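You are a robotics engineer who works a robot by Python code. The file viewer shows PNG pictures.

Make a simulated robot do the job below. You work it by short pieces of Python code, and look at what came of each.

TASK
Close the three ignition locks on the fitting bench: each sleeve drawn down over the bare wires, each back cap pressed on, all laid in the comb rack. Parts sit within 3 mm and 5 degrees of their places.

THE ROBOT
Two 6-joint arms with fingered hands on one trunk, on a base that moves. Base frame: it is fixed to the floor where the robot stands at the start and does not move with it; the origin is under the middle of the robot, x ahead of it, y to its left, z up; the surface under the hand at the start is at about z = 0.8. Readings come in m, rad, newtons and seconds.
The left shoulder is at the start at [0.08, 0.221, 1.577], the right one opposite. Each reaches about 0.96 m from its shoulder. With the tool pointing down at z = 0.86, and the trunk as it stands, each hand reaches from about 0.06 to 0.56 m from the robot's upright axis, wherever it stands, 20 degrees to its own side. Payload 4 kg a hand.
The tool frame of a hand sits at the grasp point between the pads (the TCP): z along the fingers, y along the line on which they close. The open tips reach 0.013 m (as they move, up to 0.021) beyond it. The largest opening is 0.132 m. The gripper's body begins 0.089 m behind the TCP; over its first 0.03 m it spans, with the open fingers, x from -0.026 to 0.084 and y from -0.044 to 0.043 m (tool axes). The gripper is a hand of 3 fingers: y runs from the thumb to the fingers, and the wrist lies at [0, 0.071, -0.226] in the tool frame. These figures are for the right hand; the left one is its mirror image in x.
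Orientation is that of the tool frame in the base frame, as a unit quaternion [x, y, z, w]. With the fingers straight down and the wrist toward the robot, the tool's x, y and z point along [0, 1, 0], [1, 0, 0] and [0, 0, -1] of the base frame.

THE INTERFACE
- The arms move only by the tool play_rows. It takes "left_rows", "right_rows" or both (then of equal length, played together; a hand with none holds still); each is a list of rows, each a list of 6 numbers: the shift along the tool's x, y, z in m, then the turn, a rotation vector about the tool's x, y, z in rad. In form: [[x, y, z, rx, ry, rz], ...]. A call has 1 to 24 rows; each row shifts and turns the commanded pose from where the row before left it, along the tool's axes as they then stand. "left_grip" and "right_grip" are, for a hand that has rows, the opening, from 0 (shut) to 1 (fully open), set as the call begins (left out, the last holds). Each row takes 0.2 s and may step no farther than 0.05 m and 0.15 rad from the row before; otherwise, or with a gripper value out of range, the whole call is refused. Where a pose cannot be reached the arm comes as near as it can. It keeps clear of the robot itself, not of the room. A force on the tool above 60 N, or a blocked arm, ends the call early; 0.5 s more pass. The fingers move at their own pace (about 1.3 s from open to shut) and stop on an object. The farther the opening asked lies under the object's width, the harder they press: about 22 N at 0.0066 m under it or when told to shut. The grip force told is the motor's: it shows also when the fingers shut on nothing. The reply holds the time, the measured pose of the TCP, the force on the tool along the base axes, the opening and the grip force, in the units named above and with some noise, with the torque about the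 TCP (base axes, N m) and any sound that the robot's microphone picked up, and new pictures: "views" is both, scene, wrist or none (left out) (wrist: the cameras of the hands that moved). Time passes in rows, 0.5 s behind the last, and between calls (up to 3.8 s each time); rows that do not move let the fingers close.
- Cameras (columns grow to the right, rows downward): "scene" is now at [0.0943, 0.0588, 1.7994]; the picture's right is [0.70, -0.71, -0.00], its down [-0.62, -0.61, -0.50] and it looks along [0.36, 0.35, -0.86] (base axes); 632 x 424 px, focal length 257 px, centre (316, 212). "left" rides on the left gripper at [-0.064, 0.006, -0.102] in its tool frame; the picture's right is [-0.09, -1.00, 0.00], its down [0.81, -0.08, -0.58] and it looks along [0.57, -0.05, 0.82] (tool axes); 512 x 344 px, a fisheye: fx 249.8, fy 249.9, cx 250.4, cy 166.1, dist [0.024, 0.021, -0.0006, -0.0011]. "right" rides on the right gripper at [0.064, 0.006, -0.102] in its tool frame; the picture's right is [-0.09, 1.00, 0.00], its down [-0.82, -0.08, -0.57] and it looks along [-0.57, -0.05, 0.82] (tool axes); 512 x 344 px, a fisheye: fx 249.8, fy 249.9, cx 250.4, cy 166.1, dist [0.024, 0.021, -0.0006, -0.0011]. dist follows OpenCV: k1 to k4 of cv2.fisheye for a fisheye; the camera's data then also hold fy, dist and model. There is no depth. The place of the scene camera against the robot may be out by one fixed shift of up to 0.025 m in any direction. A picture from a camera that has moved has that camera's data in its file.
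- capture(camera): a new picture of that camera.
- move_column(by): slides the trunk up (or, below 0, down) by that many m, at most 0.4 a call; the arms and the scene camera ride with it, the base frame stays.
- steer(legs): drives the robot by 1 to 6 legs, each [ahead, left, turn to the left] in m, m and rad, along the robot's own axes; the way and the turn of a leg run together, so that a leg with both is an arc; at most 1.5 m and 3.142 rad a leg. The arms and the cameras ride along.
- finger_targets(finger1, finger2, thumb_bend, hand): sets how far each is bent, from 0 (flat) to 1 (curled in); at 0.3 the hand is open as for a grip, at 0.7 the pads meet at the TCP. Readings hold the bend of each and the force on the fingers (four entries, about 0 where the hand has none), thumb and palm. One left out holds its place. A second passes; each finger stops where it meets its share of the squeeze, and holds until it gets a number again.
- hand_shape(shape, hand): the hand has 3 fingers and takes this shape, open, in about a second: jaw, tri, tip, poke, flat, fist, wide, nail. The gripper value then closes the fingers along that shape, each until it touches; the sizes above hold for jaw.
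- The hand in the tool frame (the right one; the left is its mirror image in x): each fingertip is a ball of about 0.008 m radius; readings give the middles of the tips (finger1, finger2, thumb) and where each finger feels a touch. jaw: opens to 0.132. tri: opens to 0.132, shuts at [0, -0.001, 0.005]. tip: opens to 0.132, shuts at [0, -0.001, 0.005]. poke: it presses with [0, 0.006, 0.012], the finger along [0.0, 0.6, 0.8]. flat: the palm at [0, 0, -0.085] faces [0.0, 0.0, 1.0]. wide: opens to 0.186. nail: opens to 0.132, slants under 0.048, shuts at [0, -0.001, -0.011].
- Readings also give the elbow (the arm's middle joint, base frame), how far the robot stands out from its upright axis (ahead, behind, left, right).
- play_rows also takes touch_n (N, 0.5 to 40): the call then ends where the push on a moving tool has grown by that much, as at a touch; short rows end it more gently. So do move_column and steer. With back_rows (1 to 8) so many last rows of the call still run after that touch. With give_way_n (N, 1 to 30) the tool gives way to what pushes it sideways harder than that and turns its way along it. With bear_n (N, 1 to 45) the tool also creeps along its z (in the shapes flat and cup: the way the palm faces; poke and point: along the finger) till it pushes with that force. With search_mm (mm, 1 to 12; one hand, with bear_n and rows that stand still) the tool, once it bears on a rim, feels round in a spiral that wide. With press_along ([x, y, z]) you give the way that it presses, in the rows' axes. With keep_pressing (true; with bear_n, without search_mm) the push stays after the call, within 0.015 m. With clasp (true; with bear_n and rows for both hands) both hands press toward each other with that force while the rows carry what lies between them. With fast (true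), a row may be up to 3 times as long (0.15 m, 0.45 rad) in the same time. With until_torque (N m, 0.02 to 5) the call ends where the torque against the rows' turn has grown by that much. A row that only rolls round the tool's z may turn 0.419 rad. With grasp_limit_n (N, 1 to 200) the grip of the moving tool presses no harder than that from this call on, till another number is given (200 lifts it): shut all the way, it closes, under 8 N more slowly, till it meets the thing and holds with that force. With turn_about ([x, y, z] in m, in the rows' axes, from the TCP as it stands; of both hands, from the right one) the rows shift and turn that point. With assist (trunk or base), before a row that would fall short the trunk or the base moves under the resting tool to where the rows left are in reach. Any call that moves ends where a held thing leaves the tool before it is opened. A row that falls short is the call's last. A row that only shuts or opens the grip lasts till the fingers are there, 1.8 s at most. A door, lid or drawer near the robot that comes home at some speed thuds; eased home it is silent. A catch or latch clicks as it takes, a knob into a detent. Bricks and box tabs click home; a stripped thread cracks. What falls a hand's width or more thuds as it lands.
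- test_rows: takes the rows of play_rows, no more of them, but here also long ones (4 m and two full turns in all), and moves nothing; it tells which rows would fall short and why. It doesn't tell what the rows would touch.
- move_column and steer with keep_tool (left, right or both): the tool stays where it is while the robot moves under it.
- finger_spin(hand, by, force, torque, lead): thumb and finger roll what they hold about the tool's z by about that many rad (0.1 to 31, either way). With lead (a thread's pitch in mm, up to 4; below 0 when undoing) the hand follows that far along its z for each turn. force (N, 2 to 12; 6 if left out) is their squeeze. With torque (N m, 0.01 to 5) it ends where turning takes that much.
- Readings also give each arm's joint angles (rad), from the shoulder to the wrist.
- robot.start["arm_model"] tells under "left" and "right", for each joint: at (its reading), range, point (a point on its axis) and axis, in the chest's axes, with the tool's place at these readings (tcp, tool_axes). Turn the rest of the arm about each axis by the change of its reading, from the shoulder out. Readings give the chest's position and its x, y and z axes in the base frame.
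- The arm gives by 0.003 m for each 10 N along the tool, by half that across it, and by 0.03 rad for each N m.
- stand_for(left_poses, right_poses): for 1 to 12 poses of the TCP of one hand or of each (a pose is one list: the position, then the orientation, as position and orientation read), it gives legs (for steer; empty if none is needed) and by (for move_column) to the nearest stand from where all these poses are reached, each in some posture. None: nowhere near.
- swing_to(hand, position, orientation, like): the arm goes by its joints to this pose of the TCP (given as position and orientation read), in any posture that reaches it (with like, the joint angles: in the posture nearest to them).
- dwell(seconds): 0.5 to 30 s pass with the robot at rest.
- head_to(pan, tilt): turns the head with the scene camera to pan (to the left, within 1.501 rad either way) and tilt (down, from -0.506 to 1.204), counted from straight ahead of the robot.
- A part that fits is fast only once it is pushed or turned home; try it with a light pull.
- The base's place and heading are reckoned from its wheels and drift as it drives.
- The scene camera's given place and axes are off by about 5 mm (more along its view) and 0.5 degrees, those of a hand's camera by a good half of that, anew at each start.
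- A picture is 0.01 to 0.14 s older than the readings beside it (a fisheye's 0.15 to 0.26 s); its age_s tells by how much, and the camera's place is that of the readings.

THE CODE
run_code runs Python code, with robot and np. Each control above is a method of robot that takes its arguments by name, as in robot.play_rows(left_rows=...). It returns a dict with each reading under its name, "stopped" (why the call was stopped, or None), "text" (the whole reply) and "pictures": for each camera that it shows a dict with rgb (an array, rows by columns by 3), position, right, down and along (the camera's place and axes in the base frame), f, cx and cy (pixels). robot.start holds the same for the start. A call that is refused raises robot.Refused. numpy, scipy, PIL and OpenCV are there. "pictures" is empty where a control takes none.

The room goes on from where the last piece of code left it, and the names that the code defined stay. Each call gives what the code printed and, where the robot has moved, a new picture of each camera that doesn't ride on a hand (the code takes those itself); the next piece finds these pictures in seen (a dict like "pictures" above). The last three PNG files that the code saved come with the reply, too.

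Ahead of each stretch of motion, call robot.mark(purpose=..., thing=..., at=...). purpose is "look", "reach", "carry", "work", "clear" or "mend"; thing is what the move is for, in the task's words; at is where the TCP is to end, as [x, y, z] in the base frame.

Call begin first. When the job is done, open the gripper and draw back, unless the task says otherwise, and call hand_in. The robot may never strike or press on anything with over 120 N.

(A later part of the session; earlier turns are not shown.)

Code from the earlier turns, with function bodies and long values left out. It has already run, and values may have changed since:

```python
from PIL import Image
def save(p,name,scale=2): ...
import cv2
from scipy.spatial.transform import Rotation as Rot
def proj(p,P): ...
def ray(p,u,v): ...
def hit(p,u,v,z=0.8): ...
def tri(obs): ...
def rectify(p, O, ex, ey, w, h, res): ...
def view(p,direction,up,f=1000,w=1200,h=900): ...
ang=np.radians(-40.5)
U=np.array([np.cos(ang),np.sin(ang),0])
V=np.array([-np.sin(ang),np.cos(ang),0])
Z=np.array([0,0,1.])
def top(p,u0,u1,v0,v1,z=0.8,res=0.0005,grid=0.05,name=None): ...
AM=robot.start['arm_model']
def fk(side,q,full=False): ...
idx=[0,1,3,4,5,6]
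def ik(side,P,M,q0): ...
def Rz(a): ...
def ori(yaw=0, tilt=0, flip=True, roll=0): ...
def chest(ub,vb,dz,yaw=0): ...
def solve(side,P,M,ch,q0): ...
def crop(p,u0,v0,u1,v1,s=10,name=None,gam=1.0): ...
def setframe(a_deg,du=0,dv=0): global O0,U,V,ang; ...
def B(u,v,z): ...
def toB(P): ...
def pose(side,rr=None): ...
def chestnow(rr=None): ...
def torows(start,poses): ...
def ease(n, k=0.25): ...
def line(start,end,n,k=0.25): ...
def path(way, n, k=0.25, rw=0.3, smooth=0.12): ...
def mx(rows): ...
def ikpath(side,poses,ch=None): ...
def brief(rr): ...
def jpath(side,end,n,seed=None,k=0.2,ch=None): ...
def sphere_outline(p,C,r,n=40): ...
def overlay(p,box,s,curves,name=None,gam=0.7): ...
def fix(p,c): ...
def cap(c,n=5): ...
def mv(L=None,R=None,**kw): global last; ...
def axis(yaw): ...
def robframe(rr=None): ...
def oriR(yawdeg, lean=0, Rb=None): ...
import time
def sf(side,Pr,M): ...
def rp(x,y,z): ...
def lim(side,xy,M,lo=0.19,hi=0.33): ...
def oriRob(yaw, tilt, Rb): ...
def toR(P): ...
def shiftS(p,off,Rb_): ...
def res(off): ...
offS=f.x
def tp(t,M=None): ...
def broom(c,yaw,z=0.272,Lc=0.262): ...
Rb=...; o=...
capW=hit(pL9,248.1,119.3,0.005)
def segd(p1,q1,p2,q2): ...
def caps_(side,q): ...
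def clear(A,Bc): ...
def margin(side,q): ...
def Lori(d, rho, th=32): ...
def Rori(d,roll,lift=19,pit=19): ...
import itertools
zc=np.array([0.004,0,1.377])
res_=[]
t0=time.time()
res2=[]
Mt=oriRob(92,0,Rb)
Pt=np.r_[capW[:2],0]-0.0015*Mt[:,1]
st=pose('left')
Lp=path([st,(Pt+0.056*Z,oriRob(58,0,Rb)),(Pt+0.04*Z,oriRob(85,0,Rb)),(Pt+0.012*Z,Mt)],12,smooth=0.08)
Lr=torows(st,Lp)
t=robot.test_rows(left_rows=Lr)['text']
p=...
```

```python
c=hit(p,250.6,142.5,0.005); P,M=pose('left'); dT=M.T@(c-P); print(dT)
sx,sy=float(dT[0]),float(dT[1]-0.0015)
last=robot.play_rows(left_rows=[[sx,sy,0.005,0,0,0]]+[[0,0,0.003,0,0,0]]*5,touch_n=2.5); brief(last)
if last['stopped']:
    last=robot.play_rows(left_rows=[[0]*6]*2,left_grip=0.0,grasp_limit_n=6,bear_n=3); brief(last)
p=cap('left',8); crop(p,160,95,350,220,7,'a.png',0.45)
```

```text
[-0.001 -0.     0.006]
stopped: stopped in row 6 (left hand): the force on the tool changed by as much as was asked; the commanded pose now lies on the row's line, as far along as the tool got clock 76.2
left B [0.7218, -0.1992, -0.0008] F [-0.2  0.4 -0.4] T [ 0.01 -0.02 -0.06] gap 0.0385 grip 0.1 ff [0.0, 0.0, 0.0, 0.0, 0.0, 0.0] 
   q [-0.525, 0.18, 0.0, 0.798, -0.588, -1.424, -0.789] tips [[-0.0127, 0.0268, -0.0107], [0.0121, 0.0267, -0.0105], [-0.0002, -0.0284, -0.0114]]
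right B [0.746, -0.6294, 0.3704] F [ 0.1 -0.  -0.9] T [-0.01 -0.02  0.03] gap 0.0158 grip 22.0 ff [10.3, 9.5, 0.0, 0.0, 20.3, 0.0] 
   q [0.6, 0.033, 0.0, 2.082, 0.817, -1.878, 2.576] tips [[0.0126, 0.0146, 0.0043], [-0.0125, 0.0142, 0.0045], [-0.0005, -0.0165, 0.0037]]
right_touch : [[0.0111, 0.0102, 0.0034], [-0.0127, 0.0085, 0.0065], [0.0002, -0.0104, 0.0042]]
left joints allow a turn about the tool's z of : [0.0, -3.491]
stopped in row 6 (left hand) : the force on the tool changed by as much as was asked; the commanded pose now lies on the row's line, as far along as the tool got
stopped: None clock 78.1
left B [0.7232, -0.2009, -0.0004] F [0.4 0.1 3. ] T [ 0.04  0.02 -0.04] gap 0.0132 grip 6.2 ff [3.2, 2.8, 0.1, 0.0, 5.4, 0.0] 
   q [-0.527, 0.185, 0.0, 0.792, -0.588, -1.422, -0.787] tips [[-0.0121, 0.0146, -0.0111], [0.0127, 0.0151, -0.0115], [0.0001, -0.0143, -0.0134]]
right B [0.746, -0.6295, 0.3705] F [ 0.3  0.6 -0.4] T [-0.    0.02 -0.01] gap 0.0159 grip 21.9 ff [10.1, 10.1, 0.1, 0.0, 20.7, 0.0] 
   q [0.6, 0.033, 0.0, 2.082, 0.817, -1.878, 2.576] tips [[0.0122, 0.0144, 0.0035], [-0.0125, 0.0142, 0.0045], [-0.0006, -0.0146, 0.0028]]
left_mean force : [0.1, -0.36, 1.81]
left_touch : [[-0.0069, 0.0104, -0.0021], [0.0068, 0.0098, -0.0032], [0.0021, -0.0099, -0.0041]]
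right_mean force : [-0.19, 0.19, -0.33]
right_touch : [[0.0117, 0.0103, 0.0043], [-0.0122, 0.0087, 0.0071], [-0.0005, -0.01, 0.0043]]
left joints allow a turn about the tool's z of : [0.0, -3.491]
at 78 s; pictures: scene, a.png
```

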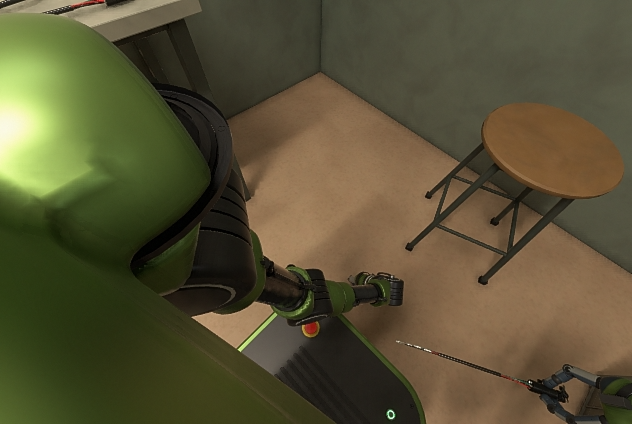

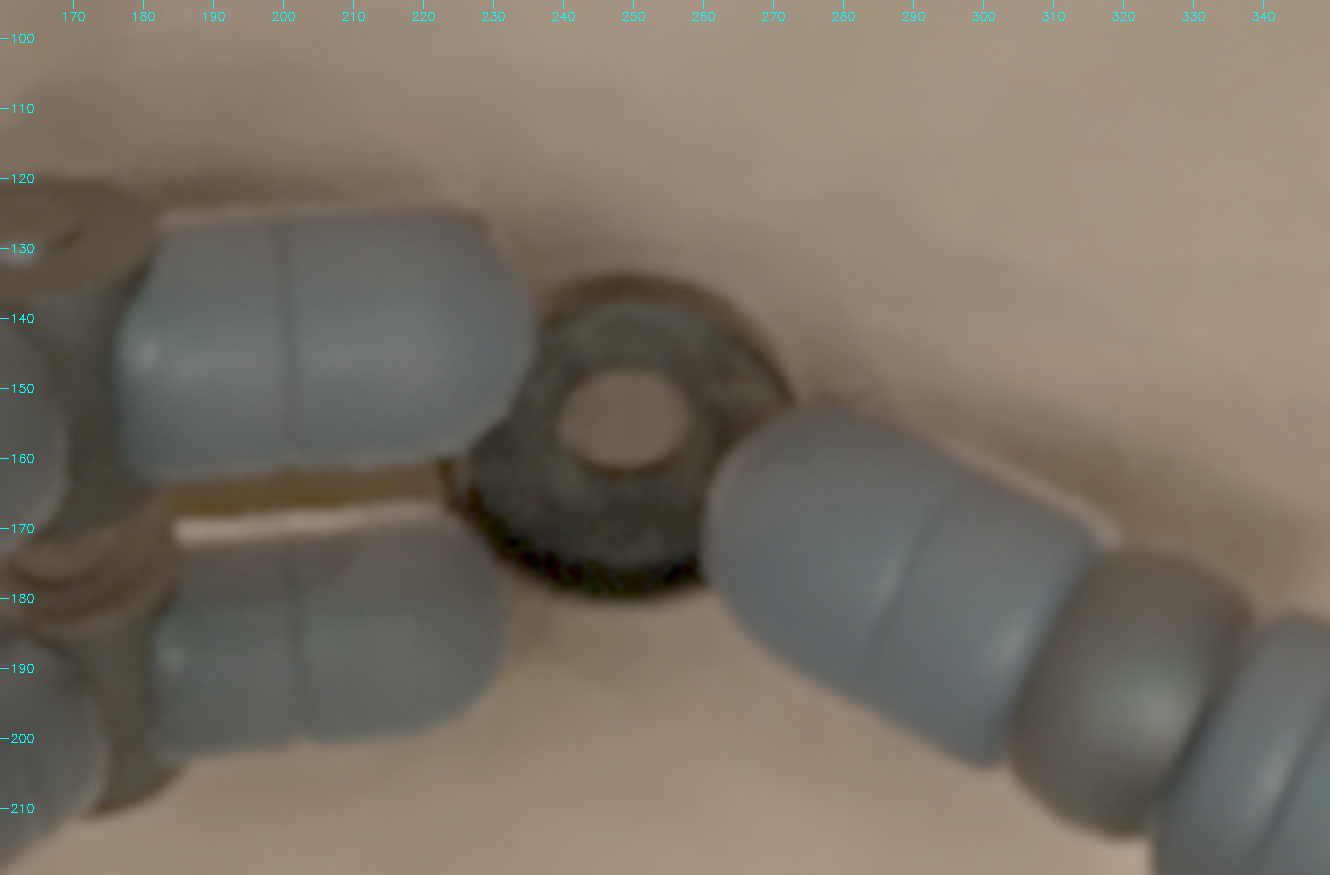

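```python
last=robot.play_rows(left_rows=[[0,0,-0.004,0,0,0]]*2+[[0,0,-0.008,0,0,0]]*3); brief(last)
p=cap('left',8); crop(p,160,95,350,220,7,'a.png',0.45)
```

```text
stopped: None clock 79.6
left B [0.7223, -0.2013, 0.0296] F [-0.  -1.2  1.2] T [-0.   -0.01  0.  ] gap 0.0127 grip 6.2 ff [2.7, 2.3, 0.1, 0.0, 3.9, 0.0] 
   q [-0.527, 0.105, 0.0, 1.011, -0.581, -1.538, -0.866] tips [[-0.0121, 0.0146, -0.0111], [0.0127, 0.0151, -0.0115], [0.0001, -0.0143, -0.0134]]
right B [0.746, -0.6295, 0.3705] F [-0.6  0.6 -0.9] T [-0.02 -0.    0.03] gap 0.0159 grip 21.8 ff [10.2, 10.1, 0.0, 0.0, 20.7, 0.0] 
   q [0.6, 0.033, 0.0, 2.082, 0.817, -1.878, 2.576] tips [[0.0122, 0.0144, 0.0035], [-0.0125, 0.0142, 0.0045], [-0.0006, -0.0146, 0.0028]]
left_touch : [[-0.0073, 0.01, -0.002], [0.0062, 0.0091, -0.0035], [0.0029, -0.0125, -0.0033]]
right_touch : [[0.0124, 0.0102, 0.0046], [-0.0124, 0.0096, 0.007], [-0.0007, -0.0104, 0.0042]]
left joints allow a turn about the tool's z of : [0.349, -4.014]
at 80 s; pictures: scene, a.png
```

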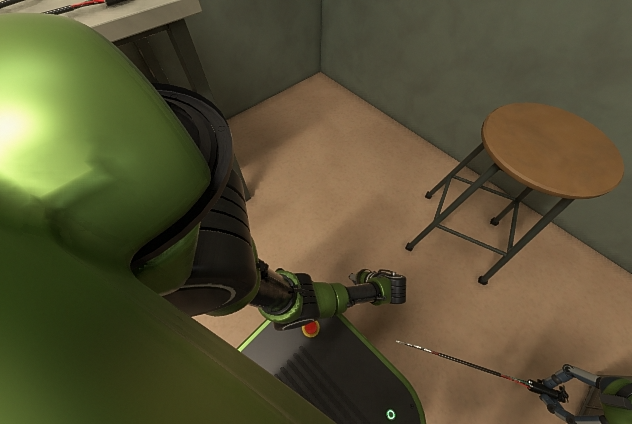

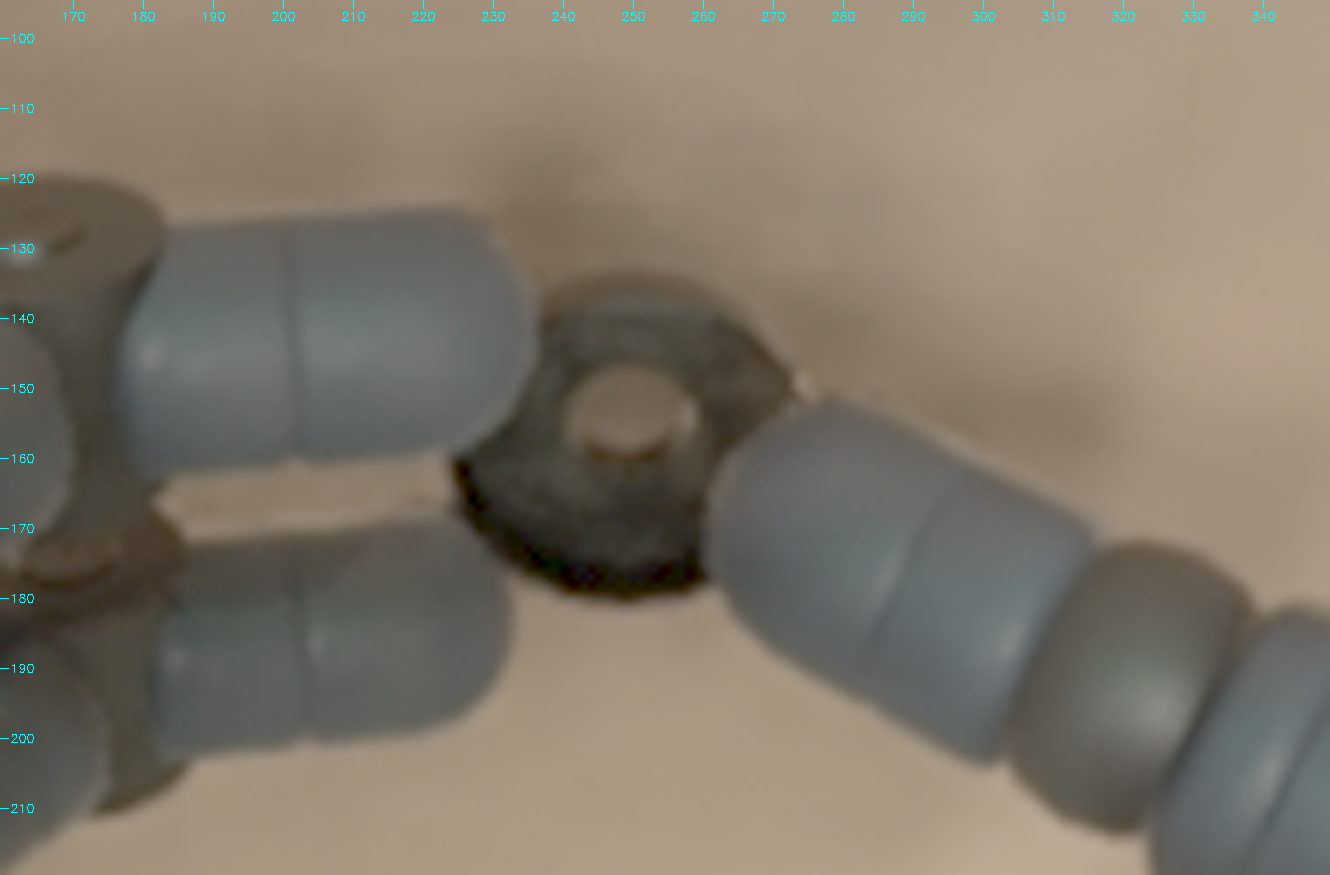

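```python
rng=np.random.default_rng(1)
def ikf(side,P,M,q0,it=25):
    # fast damped Newton IK
    q=np.array(q0,float); m=AM[side]; rg=np.array(m['range'])
    for k in range(it):
        R=np.eye(3); t=np.zeros(3); ax=[]; pt=[]
        for i in idx:
            a=np.array(m['axis'][i]); a=a/np.linalg.norm(a); p=np.array(m['point'][i]); ax.append(R@a); pt.append(R@p+t)
            Ri=cv2.Rodrigues(a*(q[i]-m['at'][i]))[0]; t=R@(p-Ri@p)+t; R=R@Ri
        p=R@np.array(m['tcp'])+t; Mm=R@np.array(m['tool_axes']).T
        e=np.r_[P-p,0.3*cv2.Rodrigues(M@Mm.T)[0].ravel()]
        if np.linalg.norm(e)<3e-4: break
        ax=np.array(ax); J=np.vstack([np.cross(ax,p-np.array(pt)).T,0.3*ax.T])
        dq=np.linalg.solve(J.T@J+1e-4*np.eye(6),J.T@e); dq*=min(1,0.6/np.abs(dq).max())
        q[idx]=np.clip(q[idx]+dq,rg[idx,0],rg[idx,1])
    return q,np.linalg.norm(e)
def evalB(x,sl_,sr_):
    c=x[:3]-np.array([0.004,0,1.577+x[7]]); hd,sl,rho,roll=x[3:7]
    d=np.array([np.cos(np.radians(hd))*np.cos(np.radians(sl)),np.sin(np.radians(hd))*np.cos(np.radians(sl)),np.sin(np.radians(sl))])
    Ml=Lori(d,rho,27); ql,e=ikf('left',c,Ml,sl_)
    if e>1e-3: return None
    Mr,b=Rori(d,roll,18); P1=c-0.295*d-0.035*b-0.005*Mr[:,2]
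    q1,e=ikf('right',P1,Mr,sr_)
    if e>1e-3: return None
    q2,e=ikf('right',P1+0.07*d,Mr,q1)
    if e>1e-3: return None
    CL=caps_('left',ql); C1=caps_('right',q1); C2=caps_('right',q2)
    trunk=[(np.array([-0.02,0,0]),np.array([-0.02,0,-0.45]),0.13)]
    cl=min(clear(CL,C2),clear(CL[:3],[(c-0.1*d,c-0.3*d,0.004)])+0.02,clear(C1[1:],trunk),clear(CL[1:],trunk))
    zb=0.8-1.577-x[7]
    tb=min(min(s[2]-a[2]-zb for s in a[:2] if s[0]>0.2) if any(s[0]>0.2 for s in a[:2]) else 1 for a in CL+C1)
    mg=min(margin('left',ql),margin('right',q1),margin('right',q2))
    return min(cl,0.06)+min(tb-0.02,0.03)+0.1*min(mg,0.4)-0.0002*abs(roll)-0.03*(x[2]-0.95),cl,tb,mg,ql,q1
lo=np.array([0.5,-0.1,0.93,-10,18,-90,-70,-0.28]); hi=np.array([0.68,0.35,1.08,100,20,90,70,-0.1])
out=[]; t0=time.time()
while time.time()-t0<25:
    x=lo+(hi-lo)*rng.random(8); sl_=[[-.4,0,0,1.8,-0.7,-1.3,2.3],[-.4,0,0,1.8,0.7,1,0.5],[-.4,0,0,1.8,-1,-.6,2.3]][rng.integers(3)]; sr_=[[0,0,0,1.8,0.3,-1.0,-2.2],[0,0,0,1.8,0.8,-1.0,2.4]][rng.integers(2)]
    r_=evalB(x,sl_,sr_)
    if r_: out.append((r_,x))
out.sort(key=lambda a:-a[0][0]); print(len(out))
for r_,x in out[:12]: print(np.round(r_[:4],3),x,r_[4],r_[5])
```

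```text
364
[0.108 0.053 0.049 0.484] [  0.568   0.237   1.019  53.875  18.278 -74.777  61.316  -0.222] [-0.198 -0.217  0.     1.708  0.289  0.923  2.174] [ 0.035 -0.11   0.     1.84   0.922 -1.523 -2.344]
[0.106 0.051 0.046 0.475] [  0.633   0.19    0.995  36.849  18.128 -59.714  47.88   -0.223] [-0.133 -0.123  0.     1.643 -0.12   0.663  2.523] [-0.12  -0.395  0.     2.091  0.594 -1.015 -2.036]
[0.103 0.049 0.062 0.673] [  0.605   0.261   1.024  45.616  18.204 -31.019  65.316  -0.193] [-0.09  -0.217  0.     1.892  0.229  0.143  1.801] [-0.11  -0.15   0.     1.781  0.913 -1.29  -2.234]
[0.101 0.043 0.117 0.383] [  0.633   0.317   1.075  49.461  18.595 -67.586  31.917  -0.173] [ 0.111 -0.091  0.     1.645 -0.108  0.733  2.619] [-0.426 -0.21   0.     2.075  0.216 -0.987 -1.788]
[0.1   0.047 0.076 0.434] [  0.607   0.262   1.04   44.279  18.286 -61.905  67.404  -0.225] [ 0.    -0.197  0.     1.836 -0.133  0.575  2.568] [-0.122 -0.151  0.     1.908  0.904 -1.365 -2.108]
[0.099 0.039 0.114 0.528] [  0.651   0.155   1.077  48.859  19.093 -69.522  34.999  -0.11 ] [-0.323  0.05   0.     1.293  0.286  1.015  2.114] [ 0.145 -0.227  0.     1.891  0.729 -1.1   -2.474]
[0.096 0.031 0.054 0.489] [  0.576   0.199   0.998  54.517  19.679  40.765 -18.899  -0.199] [-0.526  0.137  0.     1.644  2.086  1.323 -0.886] [-0.81  -0.603  0.     2.076 -1.354 -0.9   -0.627]
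[0.094 0.053 0.108 0.256] [  0.511   0.337   1.074  86.923  19.868 -62.224  58.068  -0.222] [-0.198 -0.206  0.     1.916  0.834  0.914  1.19 ] [-0.143  0.508  0.     1.163  0.959 -1.751 -2.646]
[0.093 0.031 0.098 0.373] [  0.652   0.172   1.038  59.533  19.861  50.173 -11.163  -0.228] [-0.496  0.49   0.     1.32   2.065  1.506 -0.996] [-0.133 -0.4    0.     2.192 -0.073 -0.541 -2.   ]
[0.093 0.035 0.057 0.525] [  0.619   0.209   1.014  68.088  18.282  39.434 -46.84   -0.231] [-0.458  0.386  0.     1.451 -1.078 -1.482  2.305] [-0.54  -0.429  0.     1.948 -1.818 -0.722 -0.51 ]
[0.093 0.028 0.049 0.37 ] [ 0.637 -0.027  0.977 26.7   18.638 77.533  1.157 -0.176] [-0.812  0.669  0.     0.618 -1.133 -1.387  2.171] [-0.352 -0.782  0.     2.122 -1.112 -0.662 -0.628]
[0.092 0.036 0.087 0.337] [  0.618   0.086   1.038  24.425  18.819 -64.328  26.258  -0.151] [-0.298 -0.091  0.     1.491 -0.141  0.853  2.606] [-0.638 -0.73   0.     2.228 -0.639 -0.755 -0.781]
at 80 s; pictures: none, as the robot has not moved
```

```python
S=shiftS(cap('scene',8),offS,Rb); crop(S,380,325,632,424,6,'a.png',0.6); pR=cap('right'); save(pR,'b.png')
P,M=pose('right'); nrm=M[:,1]
def onplane(p,u,v,P0,n):
    r_=ray(p,u,v); return p['position']+r_*((P0-p['position'])@n)/(r_@n)
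Xs=[onplane(S,u,v,P,nrm) for u,v in [(396,342.7),(432,353.3),(502,376),(528,384)]]
for X in Xs: print(toR(X),M.T@(X-P))
zc=np.array([0.004,0,1.377])
def tiltM(yaw,t): return oriRob(yaw,t,np.eye(3))
for tl in [-40,-45]:
  for c,zz in [((0.41,0.02),0.825),((0.41,0.07),0.92)]:
    ql,e=ikf('left',np.array([*c,zz])-zc,tiltM(0,tl),[-.5,0,0,1.8,-.6,-1.3,-2.2],60)
    qr,e2=ikf('right',np.array([0.41,-0.27,zz+0.12])-zc,tiltM(0,-16),[.3,0,0,2,.5,-1.3,2.7],60)
    qr2,e3=ikf('right',np.array([0.41,-0.22,zz+0.06])-zc,tiltM(0,-16),[.3,0,0,2,.5,-1.3,2.7],60)
    print(tl,ql,round(e,4),qr,round(e2,4),qr2,round(e3,4),clear(caps_('left',ql),caps_('right',qr2)))
```

```text
[ 0.28  -0.06   0.313] [-0.252  0.     0.158]
[ 0.313 -0.126  0.346] [-0.194  0.     0.101]
[ 0.372 -0.248  0.375] [-0.078 -0.     0.025]
[ 0.39  -0.285  0.389] [-0.044 -0.    -0.003]
-40 [-0.926  0.134  0.     1.507 -0.942 -1.62  -2.541] 0.0 [ 0.401 -0.159  0.     2.325  0.46  -1.564  2.985] 0.0 [ 0.228 -0.271  0.     2.233  0.37  -1.317  3.002] 0.0129 0.031559797005849446
-40 [-0.848  0.059  0.     1.877 -0.955 -1.731 -2.826] 0.0 [ 0.4    0.033  0.     2.474  0.482 -1.869  3.002] 0.0438 [ 0.227 -0.14   0.     2.428  0.357 -1.622  3.002] 0.0495 0.08034145314137182
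-45 [-0.946  0.169  0.     1.424 -0.995 -1.646 -2.549] 0.0001 [ 0.401 -0.159  0.     2.325  0.46  -1.564  2.985] 0.0 [ 0.228 -0.271  0.     2.233  0.37  -1.317  3.002] 0.0129 0.017403543831910624
-45 [-0.872  0.079  0.     1.813 -1.019 -1.746 -2.843] 0.0 [ 0.4    0.033  0.     2.474  0.482 -1.869  3.002] 0.0438 [ 0.227 -0.14   0.     2.428  0.357 -1.622  3.002] 0.0495 0.06680154259245934
at 80 s; pictures: a.png, b.png
```

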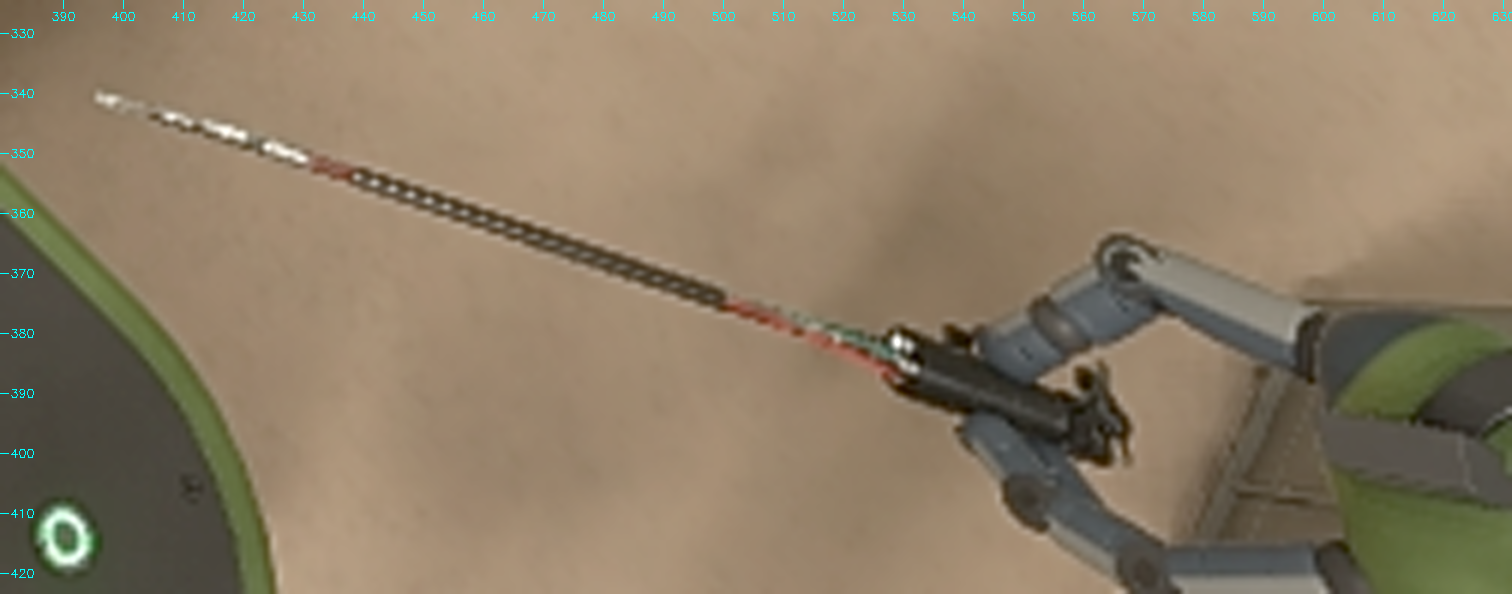

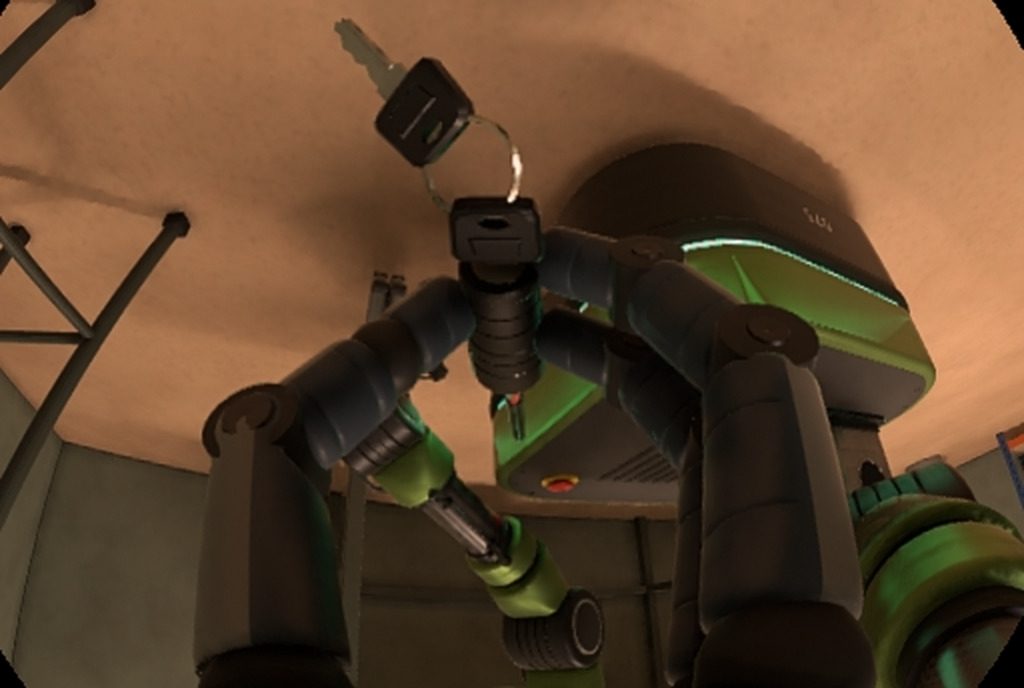

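```python
tipT=np.array([-0.243,0,0.19])
dzs=0.57
Lend=(rp(0.39,0.05,0.93-dzs),oriRob(10,-40,Rb)); Rend=(rp(0.46,-0.31,1.0-dzs),oriRob(12,-21,Rb))
stL=pose('left'); stR=pose('right')
Lp=path([stL,(rp(0.40,0.12,0.25),oriRob(65,-5,Rb)),(rp(0.395,0.09,0.34),oriRob(35,-22,Rb)),Lend],20); Rp=line(stR,Rend,20)
qL=ikpath('left',Lp); qR=ikpath('right',Rp); print(qL[[5,10,15,19]]); print(qR[[10,19]])
c0,R0=chestnow()
for i in range(0,20,2):
    lead=[(R0.T@(Rp[i][0]-c0),R0.T@(Rp[i][0]+Rp[i][1]@tipT-c0),0.003)]
    print(i,round(clear(caps_('left',qL[i,:7]),lead),3),round(clear(caps_('left',qL[i,:7]),caps_('right',qR[i,:7])),3),end=' | ')
print(toR(Rend[0]+Rend[1]@tipT))
Lr=torows(stL,Lp); Rr=torows(stR,Rp); print(mx(Lr),mx(Rr)); print(robot.test_rows(left_rows=Lr,right_rows=Rr)['text'][:300])
```

```text
[[-0.513 -0.053  0.     1.628 -0.681 -1.771 -1.425  0.   ]
 [-0.586  0.005  0.     1.907 -0.798 -1.918 -2.065  0.   ]
 [-0.782  0.11   0.     1.863 -0.943 -1.929 -2.557  0.   ]
 [-0.88   0.136  0.     1.805 -1.005 -1.893 -2.719  0.   ]]
[[ 0.541  0.098  0.     2.113  0.758 -1.832  2.767  0.   ]
 [ 0.501  0.151  0.     2.134  0.7   -1.81   2.906  0.   ]]
0 0.079 0.285 | 2 0.071 0.277 | 4 0.076 0.272 | 6 0.103 0.268 | 8 0.091 0.261 | 10 0.075 0.243 | 12 0.064 0.216 | 14 0.056 0.18 | 16 0.051 0.14 | 18 0.051 0.118 | [ 0.399 -0.021  0.34 ]
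(20, np.float64(0.0342), np.float64(0.114)) (20, np.float64(0.0049), np.float64(0.015))
every row is in reach
left fingertips at the last pose, as now bent (base frame): [[0.378, -0.645, 0.377], [0.37, -0.662, 0.361], [0.399, -0.668, 0.371]]
right fingertips at the last pose, as now bent (base frame): [[0.206, -0.986, 0.421], [0.217, -0.965, 0.429], [0.238, -0.989, 0.427]]
at 80 s; pictures: scene
```

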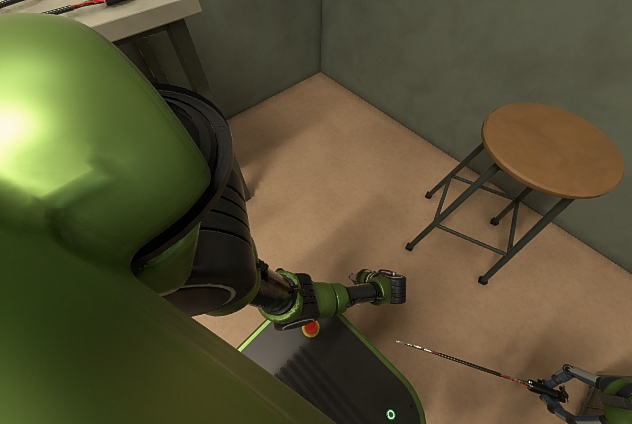

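```python
robot.mark(purpose="mend",thing="back cap of the third lock",at=list(Lend[0]+dzs*Z))
mv(L=Lp,R=Rp)
if last['stopped'] is None and last['left_finger forces'][4]>1:
    last=robot.move_column(by=0.4); print(last['stopped'])
    last=robot.move_column(by=0.17); brief(last)
pL=cap('left',8); pR=cap('right',8); save(pL,'a.png'); save(pR,'b.png'); print(last['trunk travel left (down, up)'])
```

```text
stopped: None clock 84.6
left B [0.7162, -0.2572, 0.3607] F [ 0.  -0.5 -0.1] T [-0.04 -0.02  0.01] gap 0.0119 grip 6.1 ff [3.3, 2.0, 0.1, 0.1, 4.2, 0.0] 
   q [-0.887, 0.131, 0.0, 1.817, -1.012, -1.904, -2.719] tips [[-0.0122, 0.0145, -0.0101], [0.0123, 0.0142, -0.0105], [0.0001, -0.013, -0.0132]]
right B [0.7993, -0.6162, 0.4288] F [ 0.2  0.5 -1. ] T [-0.04 -0.02 -0.03] gap 0.0159 grip 21.9 ff [10.2, 10.1, 0.1, 0.1, 20.8, 0.1] 
   q [0.511, 0.145, 0.0, 2.143, 0.709, -1.812, 2.901] tips [[0.0122, 0.0144, 0.0035], [-0.0125, 0.0142, 0.0045], [-0.0006, -0.0146, 0.0028]]
left_touch : [[-0.0073, 0.0096, -0.0029], [0.0075, 0.0097, -0.0034], [0.0031, -0.0109, -0.0028]]
right_touch : [[0.0125, 0.0102, 0.0044], [-0.0123, 0.0086, 0.0069], [0.0001, -0.0095, 0.0044]]
left joints allow a turn about the tool's z of : [0.349, -0.349]
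right joints allow a turn about the tool's z of : [0.0, -0.698]
None
stopped: None clock 92.6
left B [0.7185, -0.2573, 0.9297] F [-1.3 -0.5  1. ] T [ 0.   -0.05 -0.02] gap 0.0118 grip 4.2 ff [2.5, 1.3, 0.1, 0.1, 2.8, 0.0] 
   q [-0.887, 0.133, 0.0, 1.822, -1.014, -1.906, -2.723] tips [[-0.012, 0.0148, -0.0108], [0.0113, 0.0149, -0.0107], [0.0001, -0.013, -0.0132]]
right B [0.7991, -0.6167, 0.9981] F [ 0.5 -0.6 -1.1] T [-0.02 -0.   -0.01] gap 0.0159 grip 22.0 ff [10.2, 10.0, 0.1, 0.0, 21.0, 0.1] 
   q [0.511, 0.148, 0.0, 2.147, 0.709, -1.817, 2.904] tips [[0.0122, 0.0144, 0.0035], [-0.0125, 0.0142, 0.0045], [-0.0006, -0.0146, 0.0028]]
left_touch : [[-0.0068, 0.01, -0.003], [0.0078, 0.0105, -0.003], [0.0024, -0.0107, -0.0029]]
right_touch : [[0.0119, 0.0103, 0.004], [-0.0128, 0.0087, 0.0075], [-0.0007, -0.0102, 0.0054]]
[-0.632, 0.208]
at 93 s; pictures: scene, a.png, b.png
```

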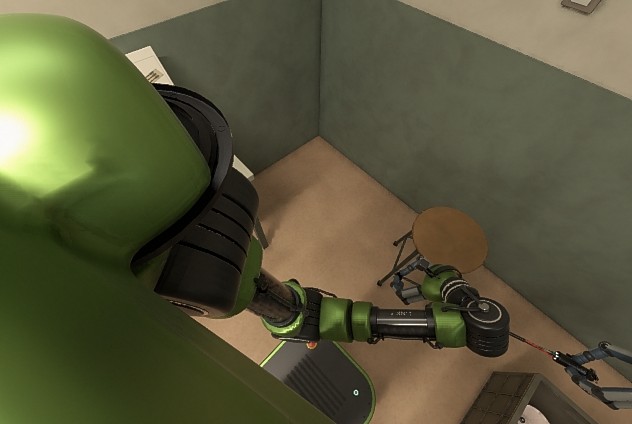

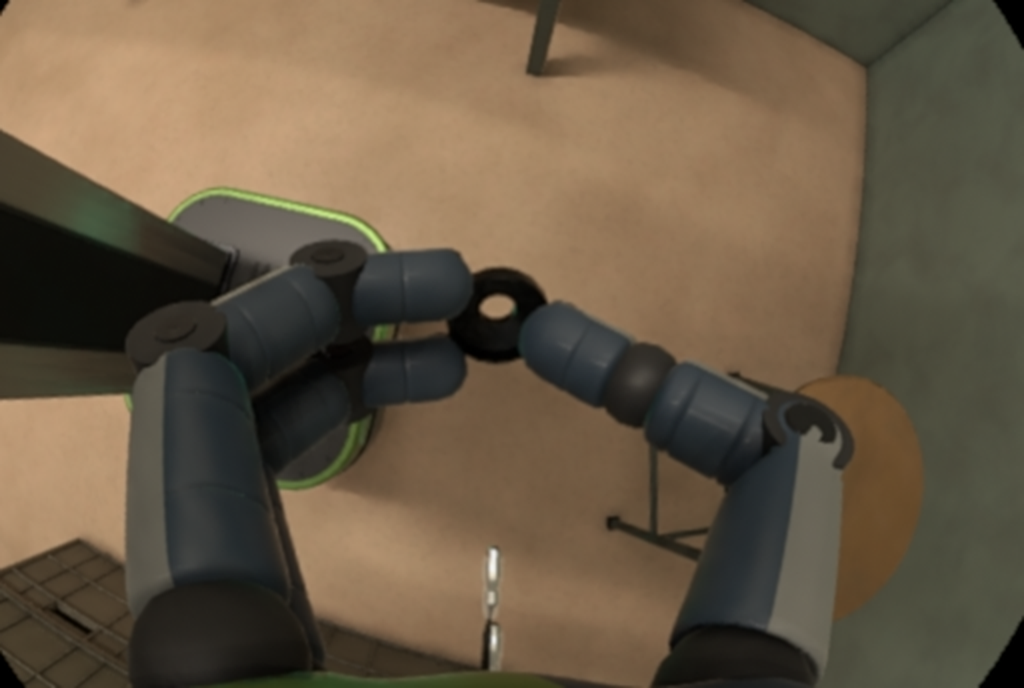

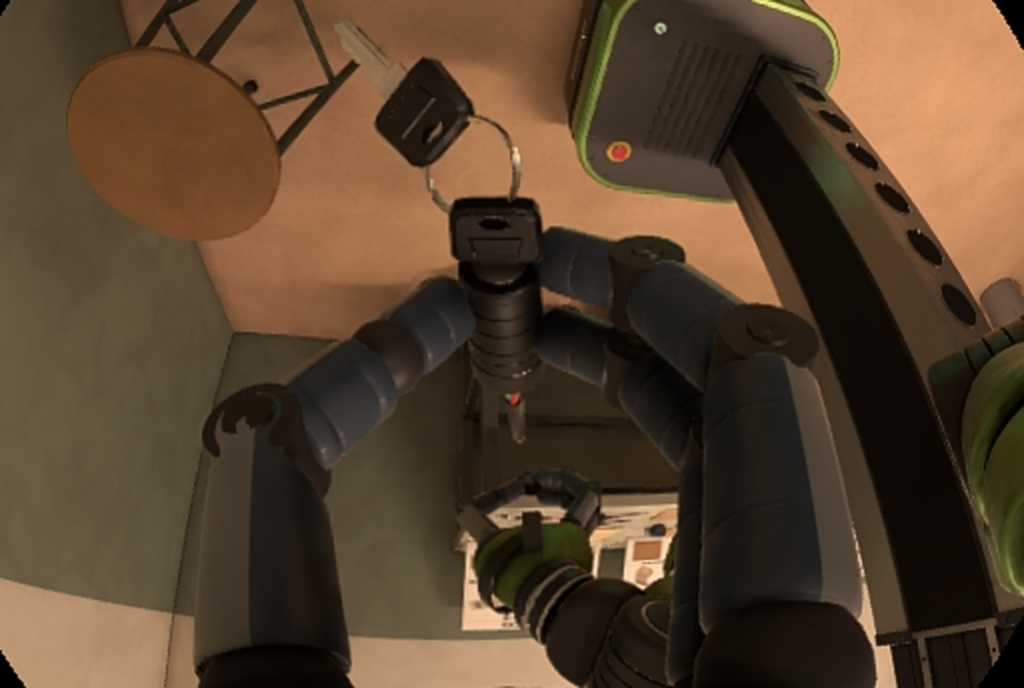

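```python
def drive_to(ub,vb,hdeg):
    global last,o,Rb
    o,Rb=robframe(); og=B(ub,vb,0); hg=ang+np.radians(hdeg)
    dl=toR(og); dh=hg-last['robot x, y, heading'][2]
    Vm=np.array([[np.sin(dh),-(1-np.cos(dh))],[1-np.cos(dh),np.sin(dh)]])/dh if abs(dh)>1e-4 else np.eye(2)
    leg=np.linalg.solve(Vm,dl[:2]); print('leg',leg,dh)
    last=robot.steer(legs=[[float(leg[0]),float(leg[1]),float(dh)]]); o,Rb=robframe()
    print(last['stopped'],toB(o),np.degrees(last['robot x, y, heading'][2]-ang))
robot.mark(purpose="mend",thing="back cap of the third lock",at=list(B(-0.19,0.51,0.93)))
drive_to(-0.21,0.11,80); brief(last)
pL=cap('left',8); pR=cap('right',8); save(pL,'a.png')
top(pL,-0.4,0.3,0.35,0.85,z=0.801,res=0.0006,name='b.png'); top(pR,-0.4,0.3,0.35,0.85,z=0.801,res=0.0006,name='c.png')
```

```text
leg [-0.137  0.733] 1.3667310116837006
None [-0.223  0.126  0.   ] 80.64566546990619
stopped: None clock 96.9
left B [-0.2078, 0.5206, 0.9313] F [ 0.  -0.5 -0.8] T [-0.    0.05 -0.03] gap 0.012 grip 4.4 ff [2.4, 1.4, 0.1, 0.0, 3.1, 0.1] 
   q [-0.887, 0.133, 0.0, 1.822, -1.014, -1.908, -2.724] tips [[-0.0118, 0.0151, -0.0106], [0.0117, 0.0157, -0.0097], [0.0007, -0.0133, -0.0144]]
right B [0.1627, 0.5299, 0.9982] F [ 0.4  0.1 -0.7] T [-0.01 -0.05 -0.01] gap 0.0159 grip 21.8 ff [10.2, 9.6, 0.0, 0.1, 21.1, 0.0] 
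   q [0.513, 0.148, 0.0, 2.149, 0.71, -1.819, 2.904] tips [[0.0122, 0.0144, 0.0035], [-0.0125, 0.0142, 0.0045], [-0.0006, -0.0146, 0.0028]]
left_touch : [[-0.0065, 0.01, -0.0027], [0.0066, 0.0102, -0.0035], [0.0008, -0.0097, -0.0045]]
right_touch : [[0.0121, 0.0101, 0.0041], [-0.0115, 0.0091, 0.0069], [-0.0003, -0.0096, 0.0053]]
cut short : leg 1
at 97 s; pictures: scene, a.png, b.png, c.png
```

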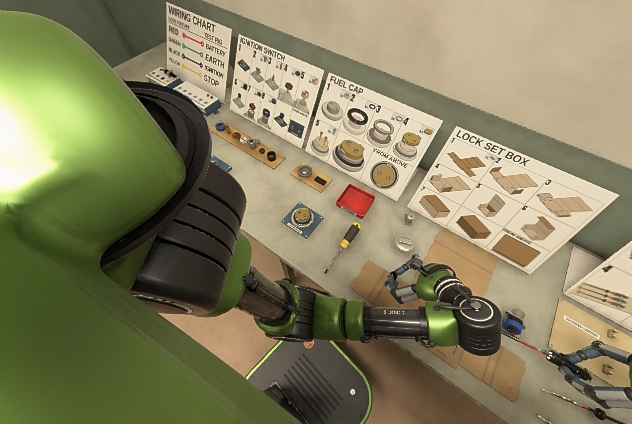

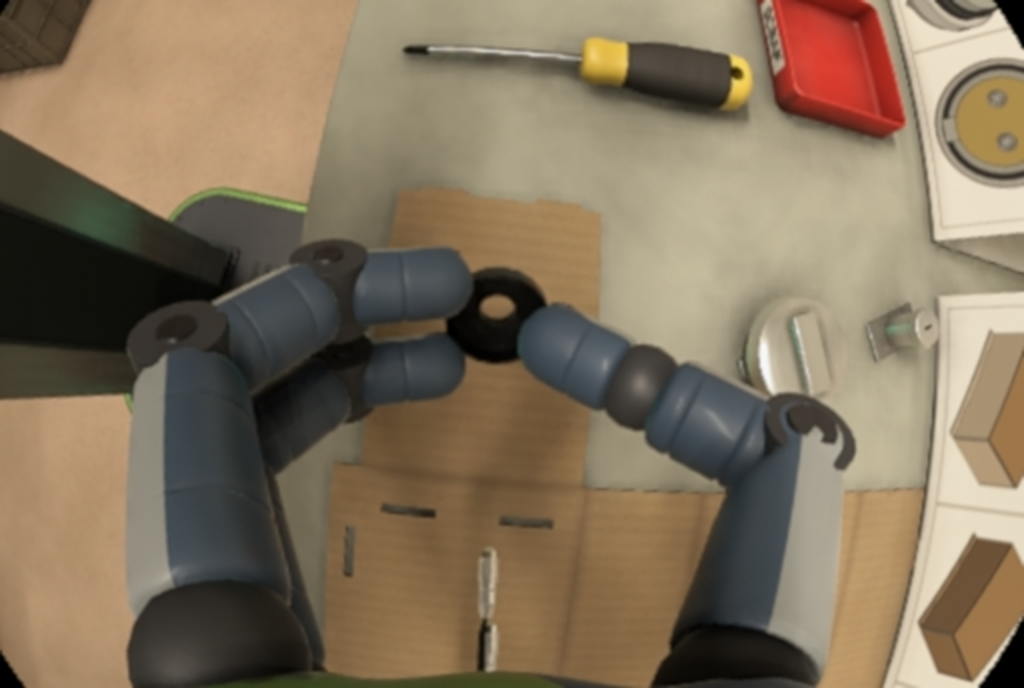

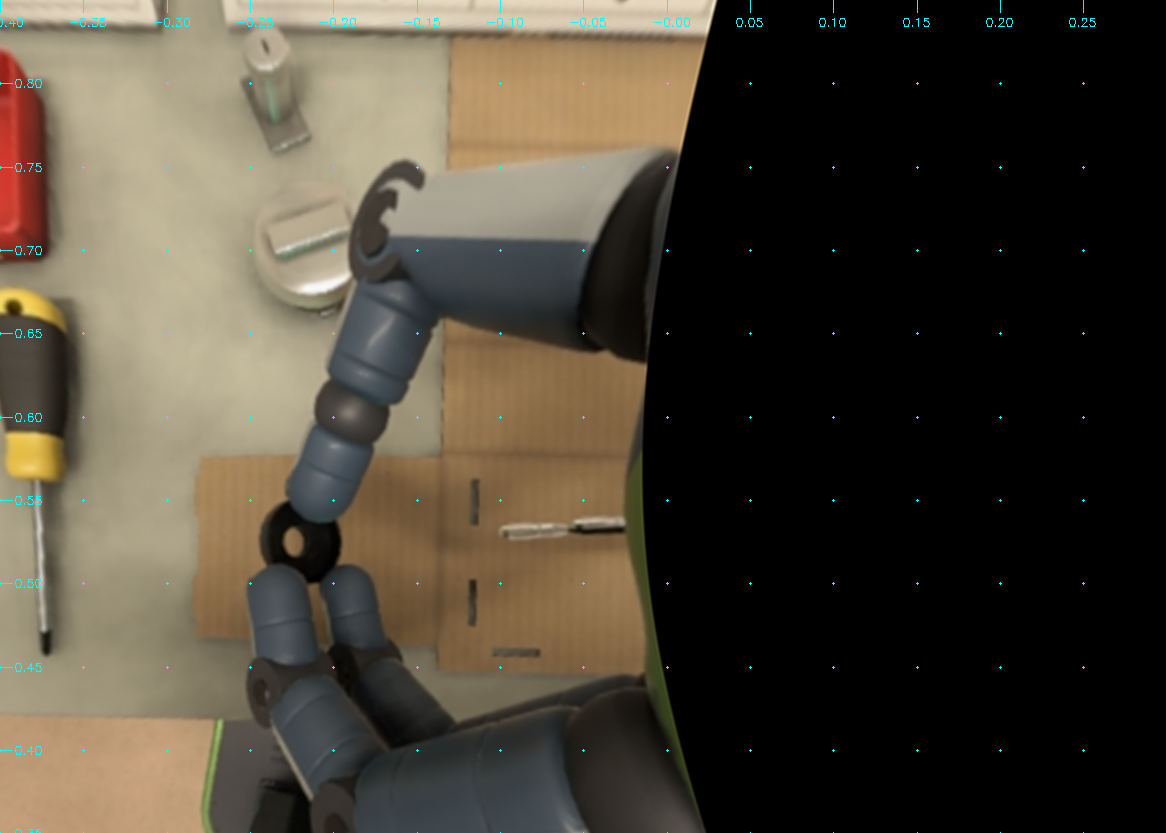

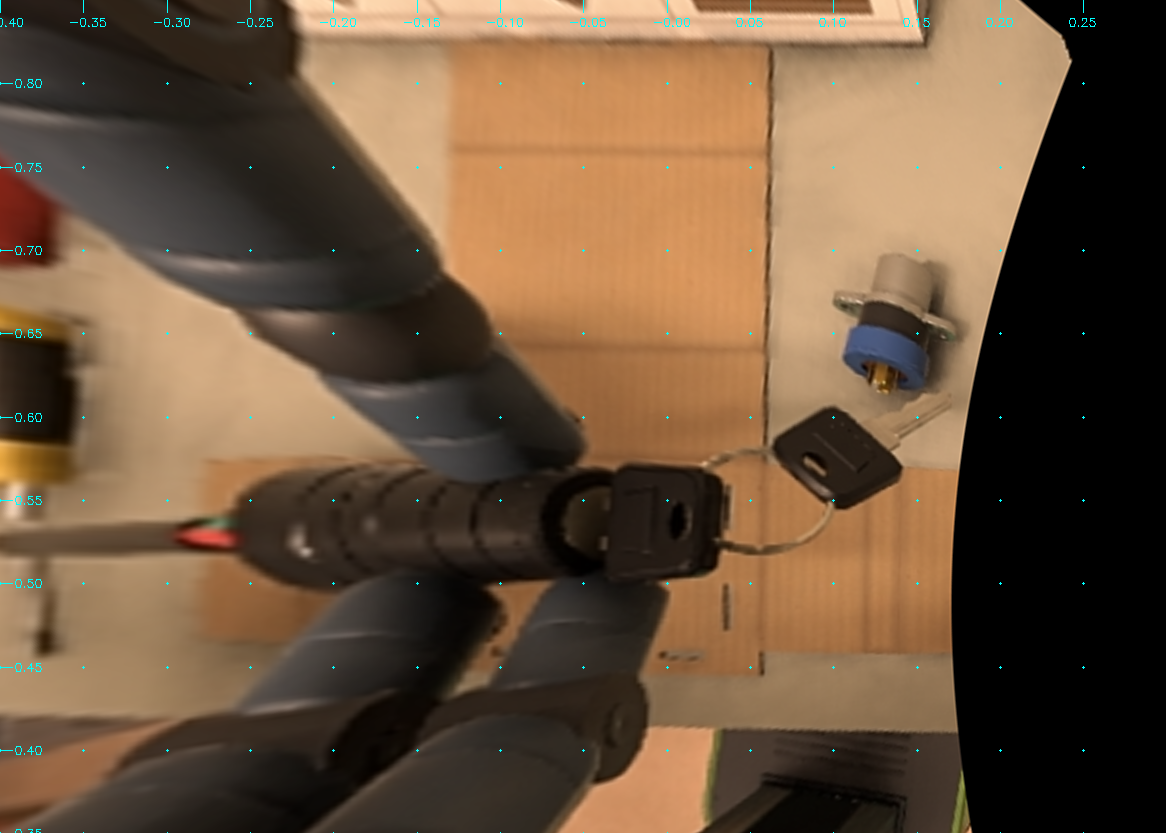

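```python
print([l for l in last['text'].split('\n') if 'cut' in l])
a=crop(pL,210,125,290,344,5,None,0.6); b=crop(pR,225,180,300,290,10,None,0.5); Image.fromarray(np.hstack([a,b[:a.shape[0]]])).save('a.png')
X,e=tri([(pL,244.3,274.5),(pR,259,219)]); print(toB(X),e)
P,M=pose('right'); print(M.T@(X-P))
Pl,Ml=pose('left'); print('tip in L',Ml.T@(X-Pl))
H=onplane(pL,248.4,153.3,Pl-0.000*Ml[:,2],Ml[:,2]); print('hole in L',Ml.T@(H-Pl),toB(H),proj(pR,H))
```

```text
['cut short: leg 1']
[-0.138  0.525  0.909] [array([1.6, 0.1]), array([ 0.5, -0. ])]
[-0.249 -0.007  0.191]
tip in L [ 0.067 -0.004 -0.028]
hole in L [0.003 0.001 0.   ] [-0.206  0.52   0.93 ] [263.115 241.48 ]
at 97 s; pictures: a.png
```

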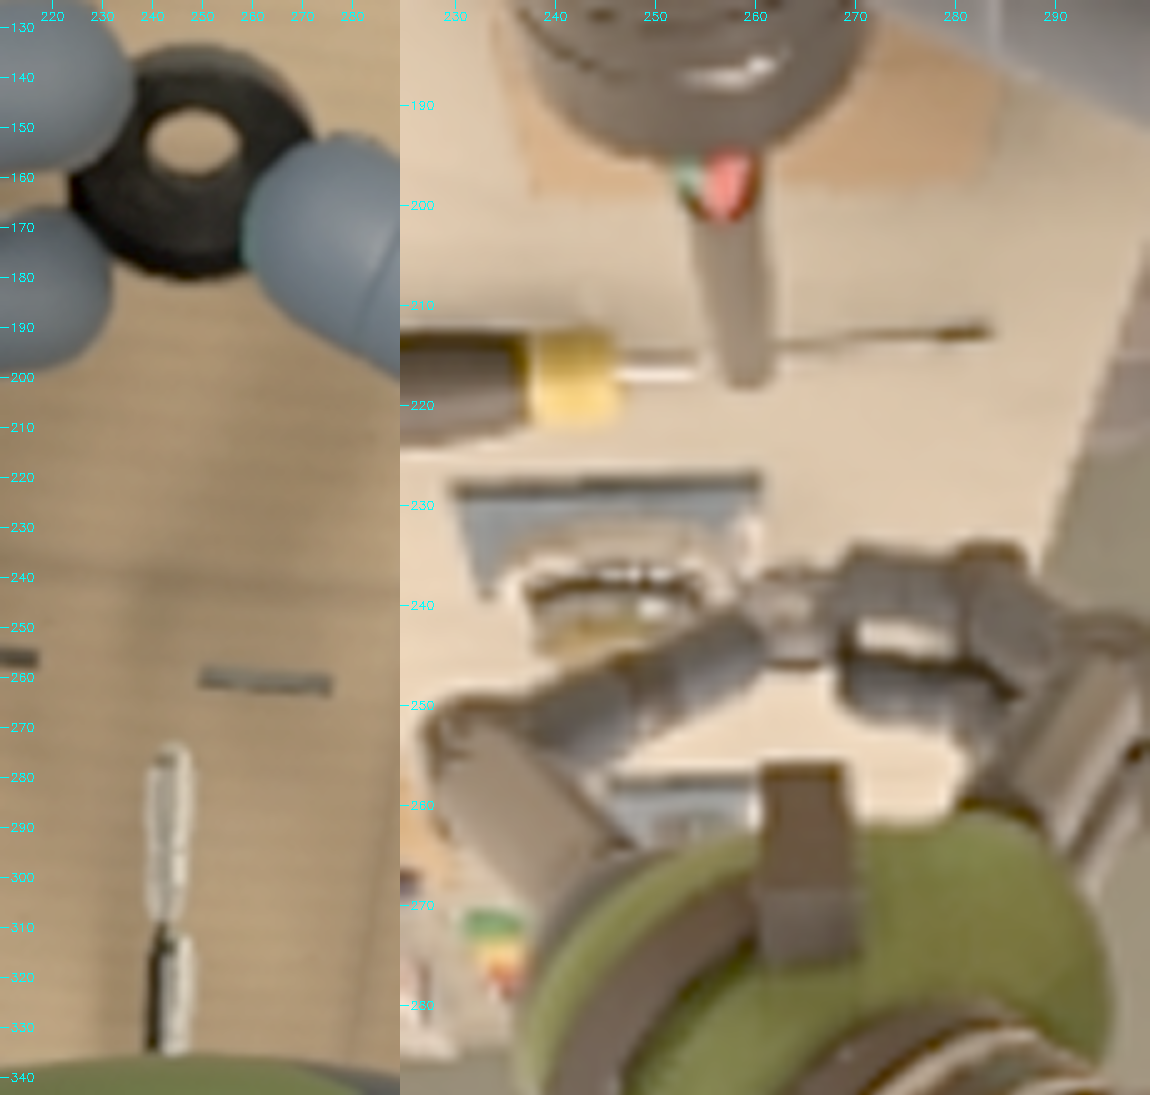

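```python
stR=pose('right'); stL=pose('left')
ML=ori(0,-39); holeL=np.array([0.0023,0.001,-0.001])
dT=-np.cos(np.radians(23))*U-np.sin(np.radians(23))*Z
H0=B(-0.125,0.52,0.818)
Rend=(stR[0]+(H0-0.035*dT-X),stR[1]); L1=(H0-ML@holeL-0.014*V-0.012*U+0.004*Z,ML)
Lp=line(stL,L1,11); Rp=line(stR,Rend,11)
t=robot.test_rows(left_rows=torows(stL,Lp),right_rows=torows(stR,Rp))['text']; print(t[:200],toB(Rend[0]))
if t.startswith('every'):
    robot.mark(purpose="mend",thing="back cap of the third lock",at=list(H0))
    mv(L=Lp,R=Rp)
    last=robot.dwell(seconds=1.0)
    pA=cap('left',8); pRA=cap('right',8); sA=pose('left')
    a=crop(pA,200,125,320,320,5,None,0.6); b=crop(pRA,225,180,300,280,10,None,0.5); Image.fromarray(np.hstack([a,b[:a.shape[0]]])).save('a.png')
```

```text
every row is in reach
left fingertips at the last pose, as now bent (base frame): [[0.203, 0.471, 0.838], [0.217, 0.459, 0.822], [0.23, 0.485, 0.833]]
right fingertips at the last pose, as now bent (b [0.208 0.525 0.921]
stopped: None clock 100.3
left B [-0.1396, 0.5069, 0.8214] F [1.  0.5 0.5] T [-0.02  0.01 -0.01] gap 0.0114 grip 4.3 ff [1.7, 1.1, 0.0, 0.0, 2.3, 0.1] 
   q [-0.984, 0.241, 0.0, 1.372, -0.93, -1.77, -2.367] tips [[-0.012, 0.0143, -0.0102], [0.0118, 0.0139, -0.0107], [-0.0002, -0.0141, -0.0122]]
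right B [0.2052, 0.5243, 0.923] F [-0.2 -1.  -0.1] T [ 0.01 -0.03 -0.01] gap 0.0162 grip 21.9 ff [10.2, 9.5, 0.1, 0.0, 21.0, 0.1] 
   q [0.607, 0.11, 0.0, 1.944, 0.724, -1.686, 2.684] tips [[0.0122, 0.0144, 0.0035], [-0.0125, 0.0142, 0.0045], [-0.0006, -0.0146, 0.0028]]
left_touch : [[-0.0075, 0.0089, -0.0028], [0.0075, 0.0091, -0.0036], [0.0006, -0.0125, -0.0025]]
right_touch : [[0.0125, 0.0097, 0.0042], [-0.0126, 0.0089, 0.0076], [-0.0001, -0.0103, 0.0048]]
left joints allow a turn about the tool's z of : [0.698, -0.524]
right joints allow a turn about the tool's z of : [0.349, -0.698]
at 101 s; pictures: scene, a.png
```

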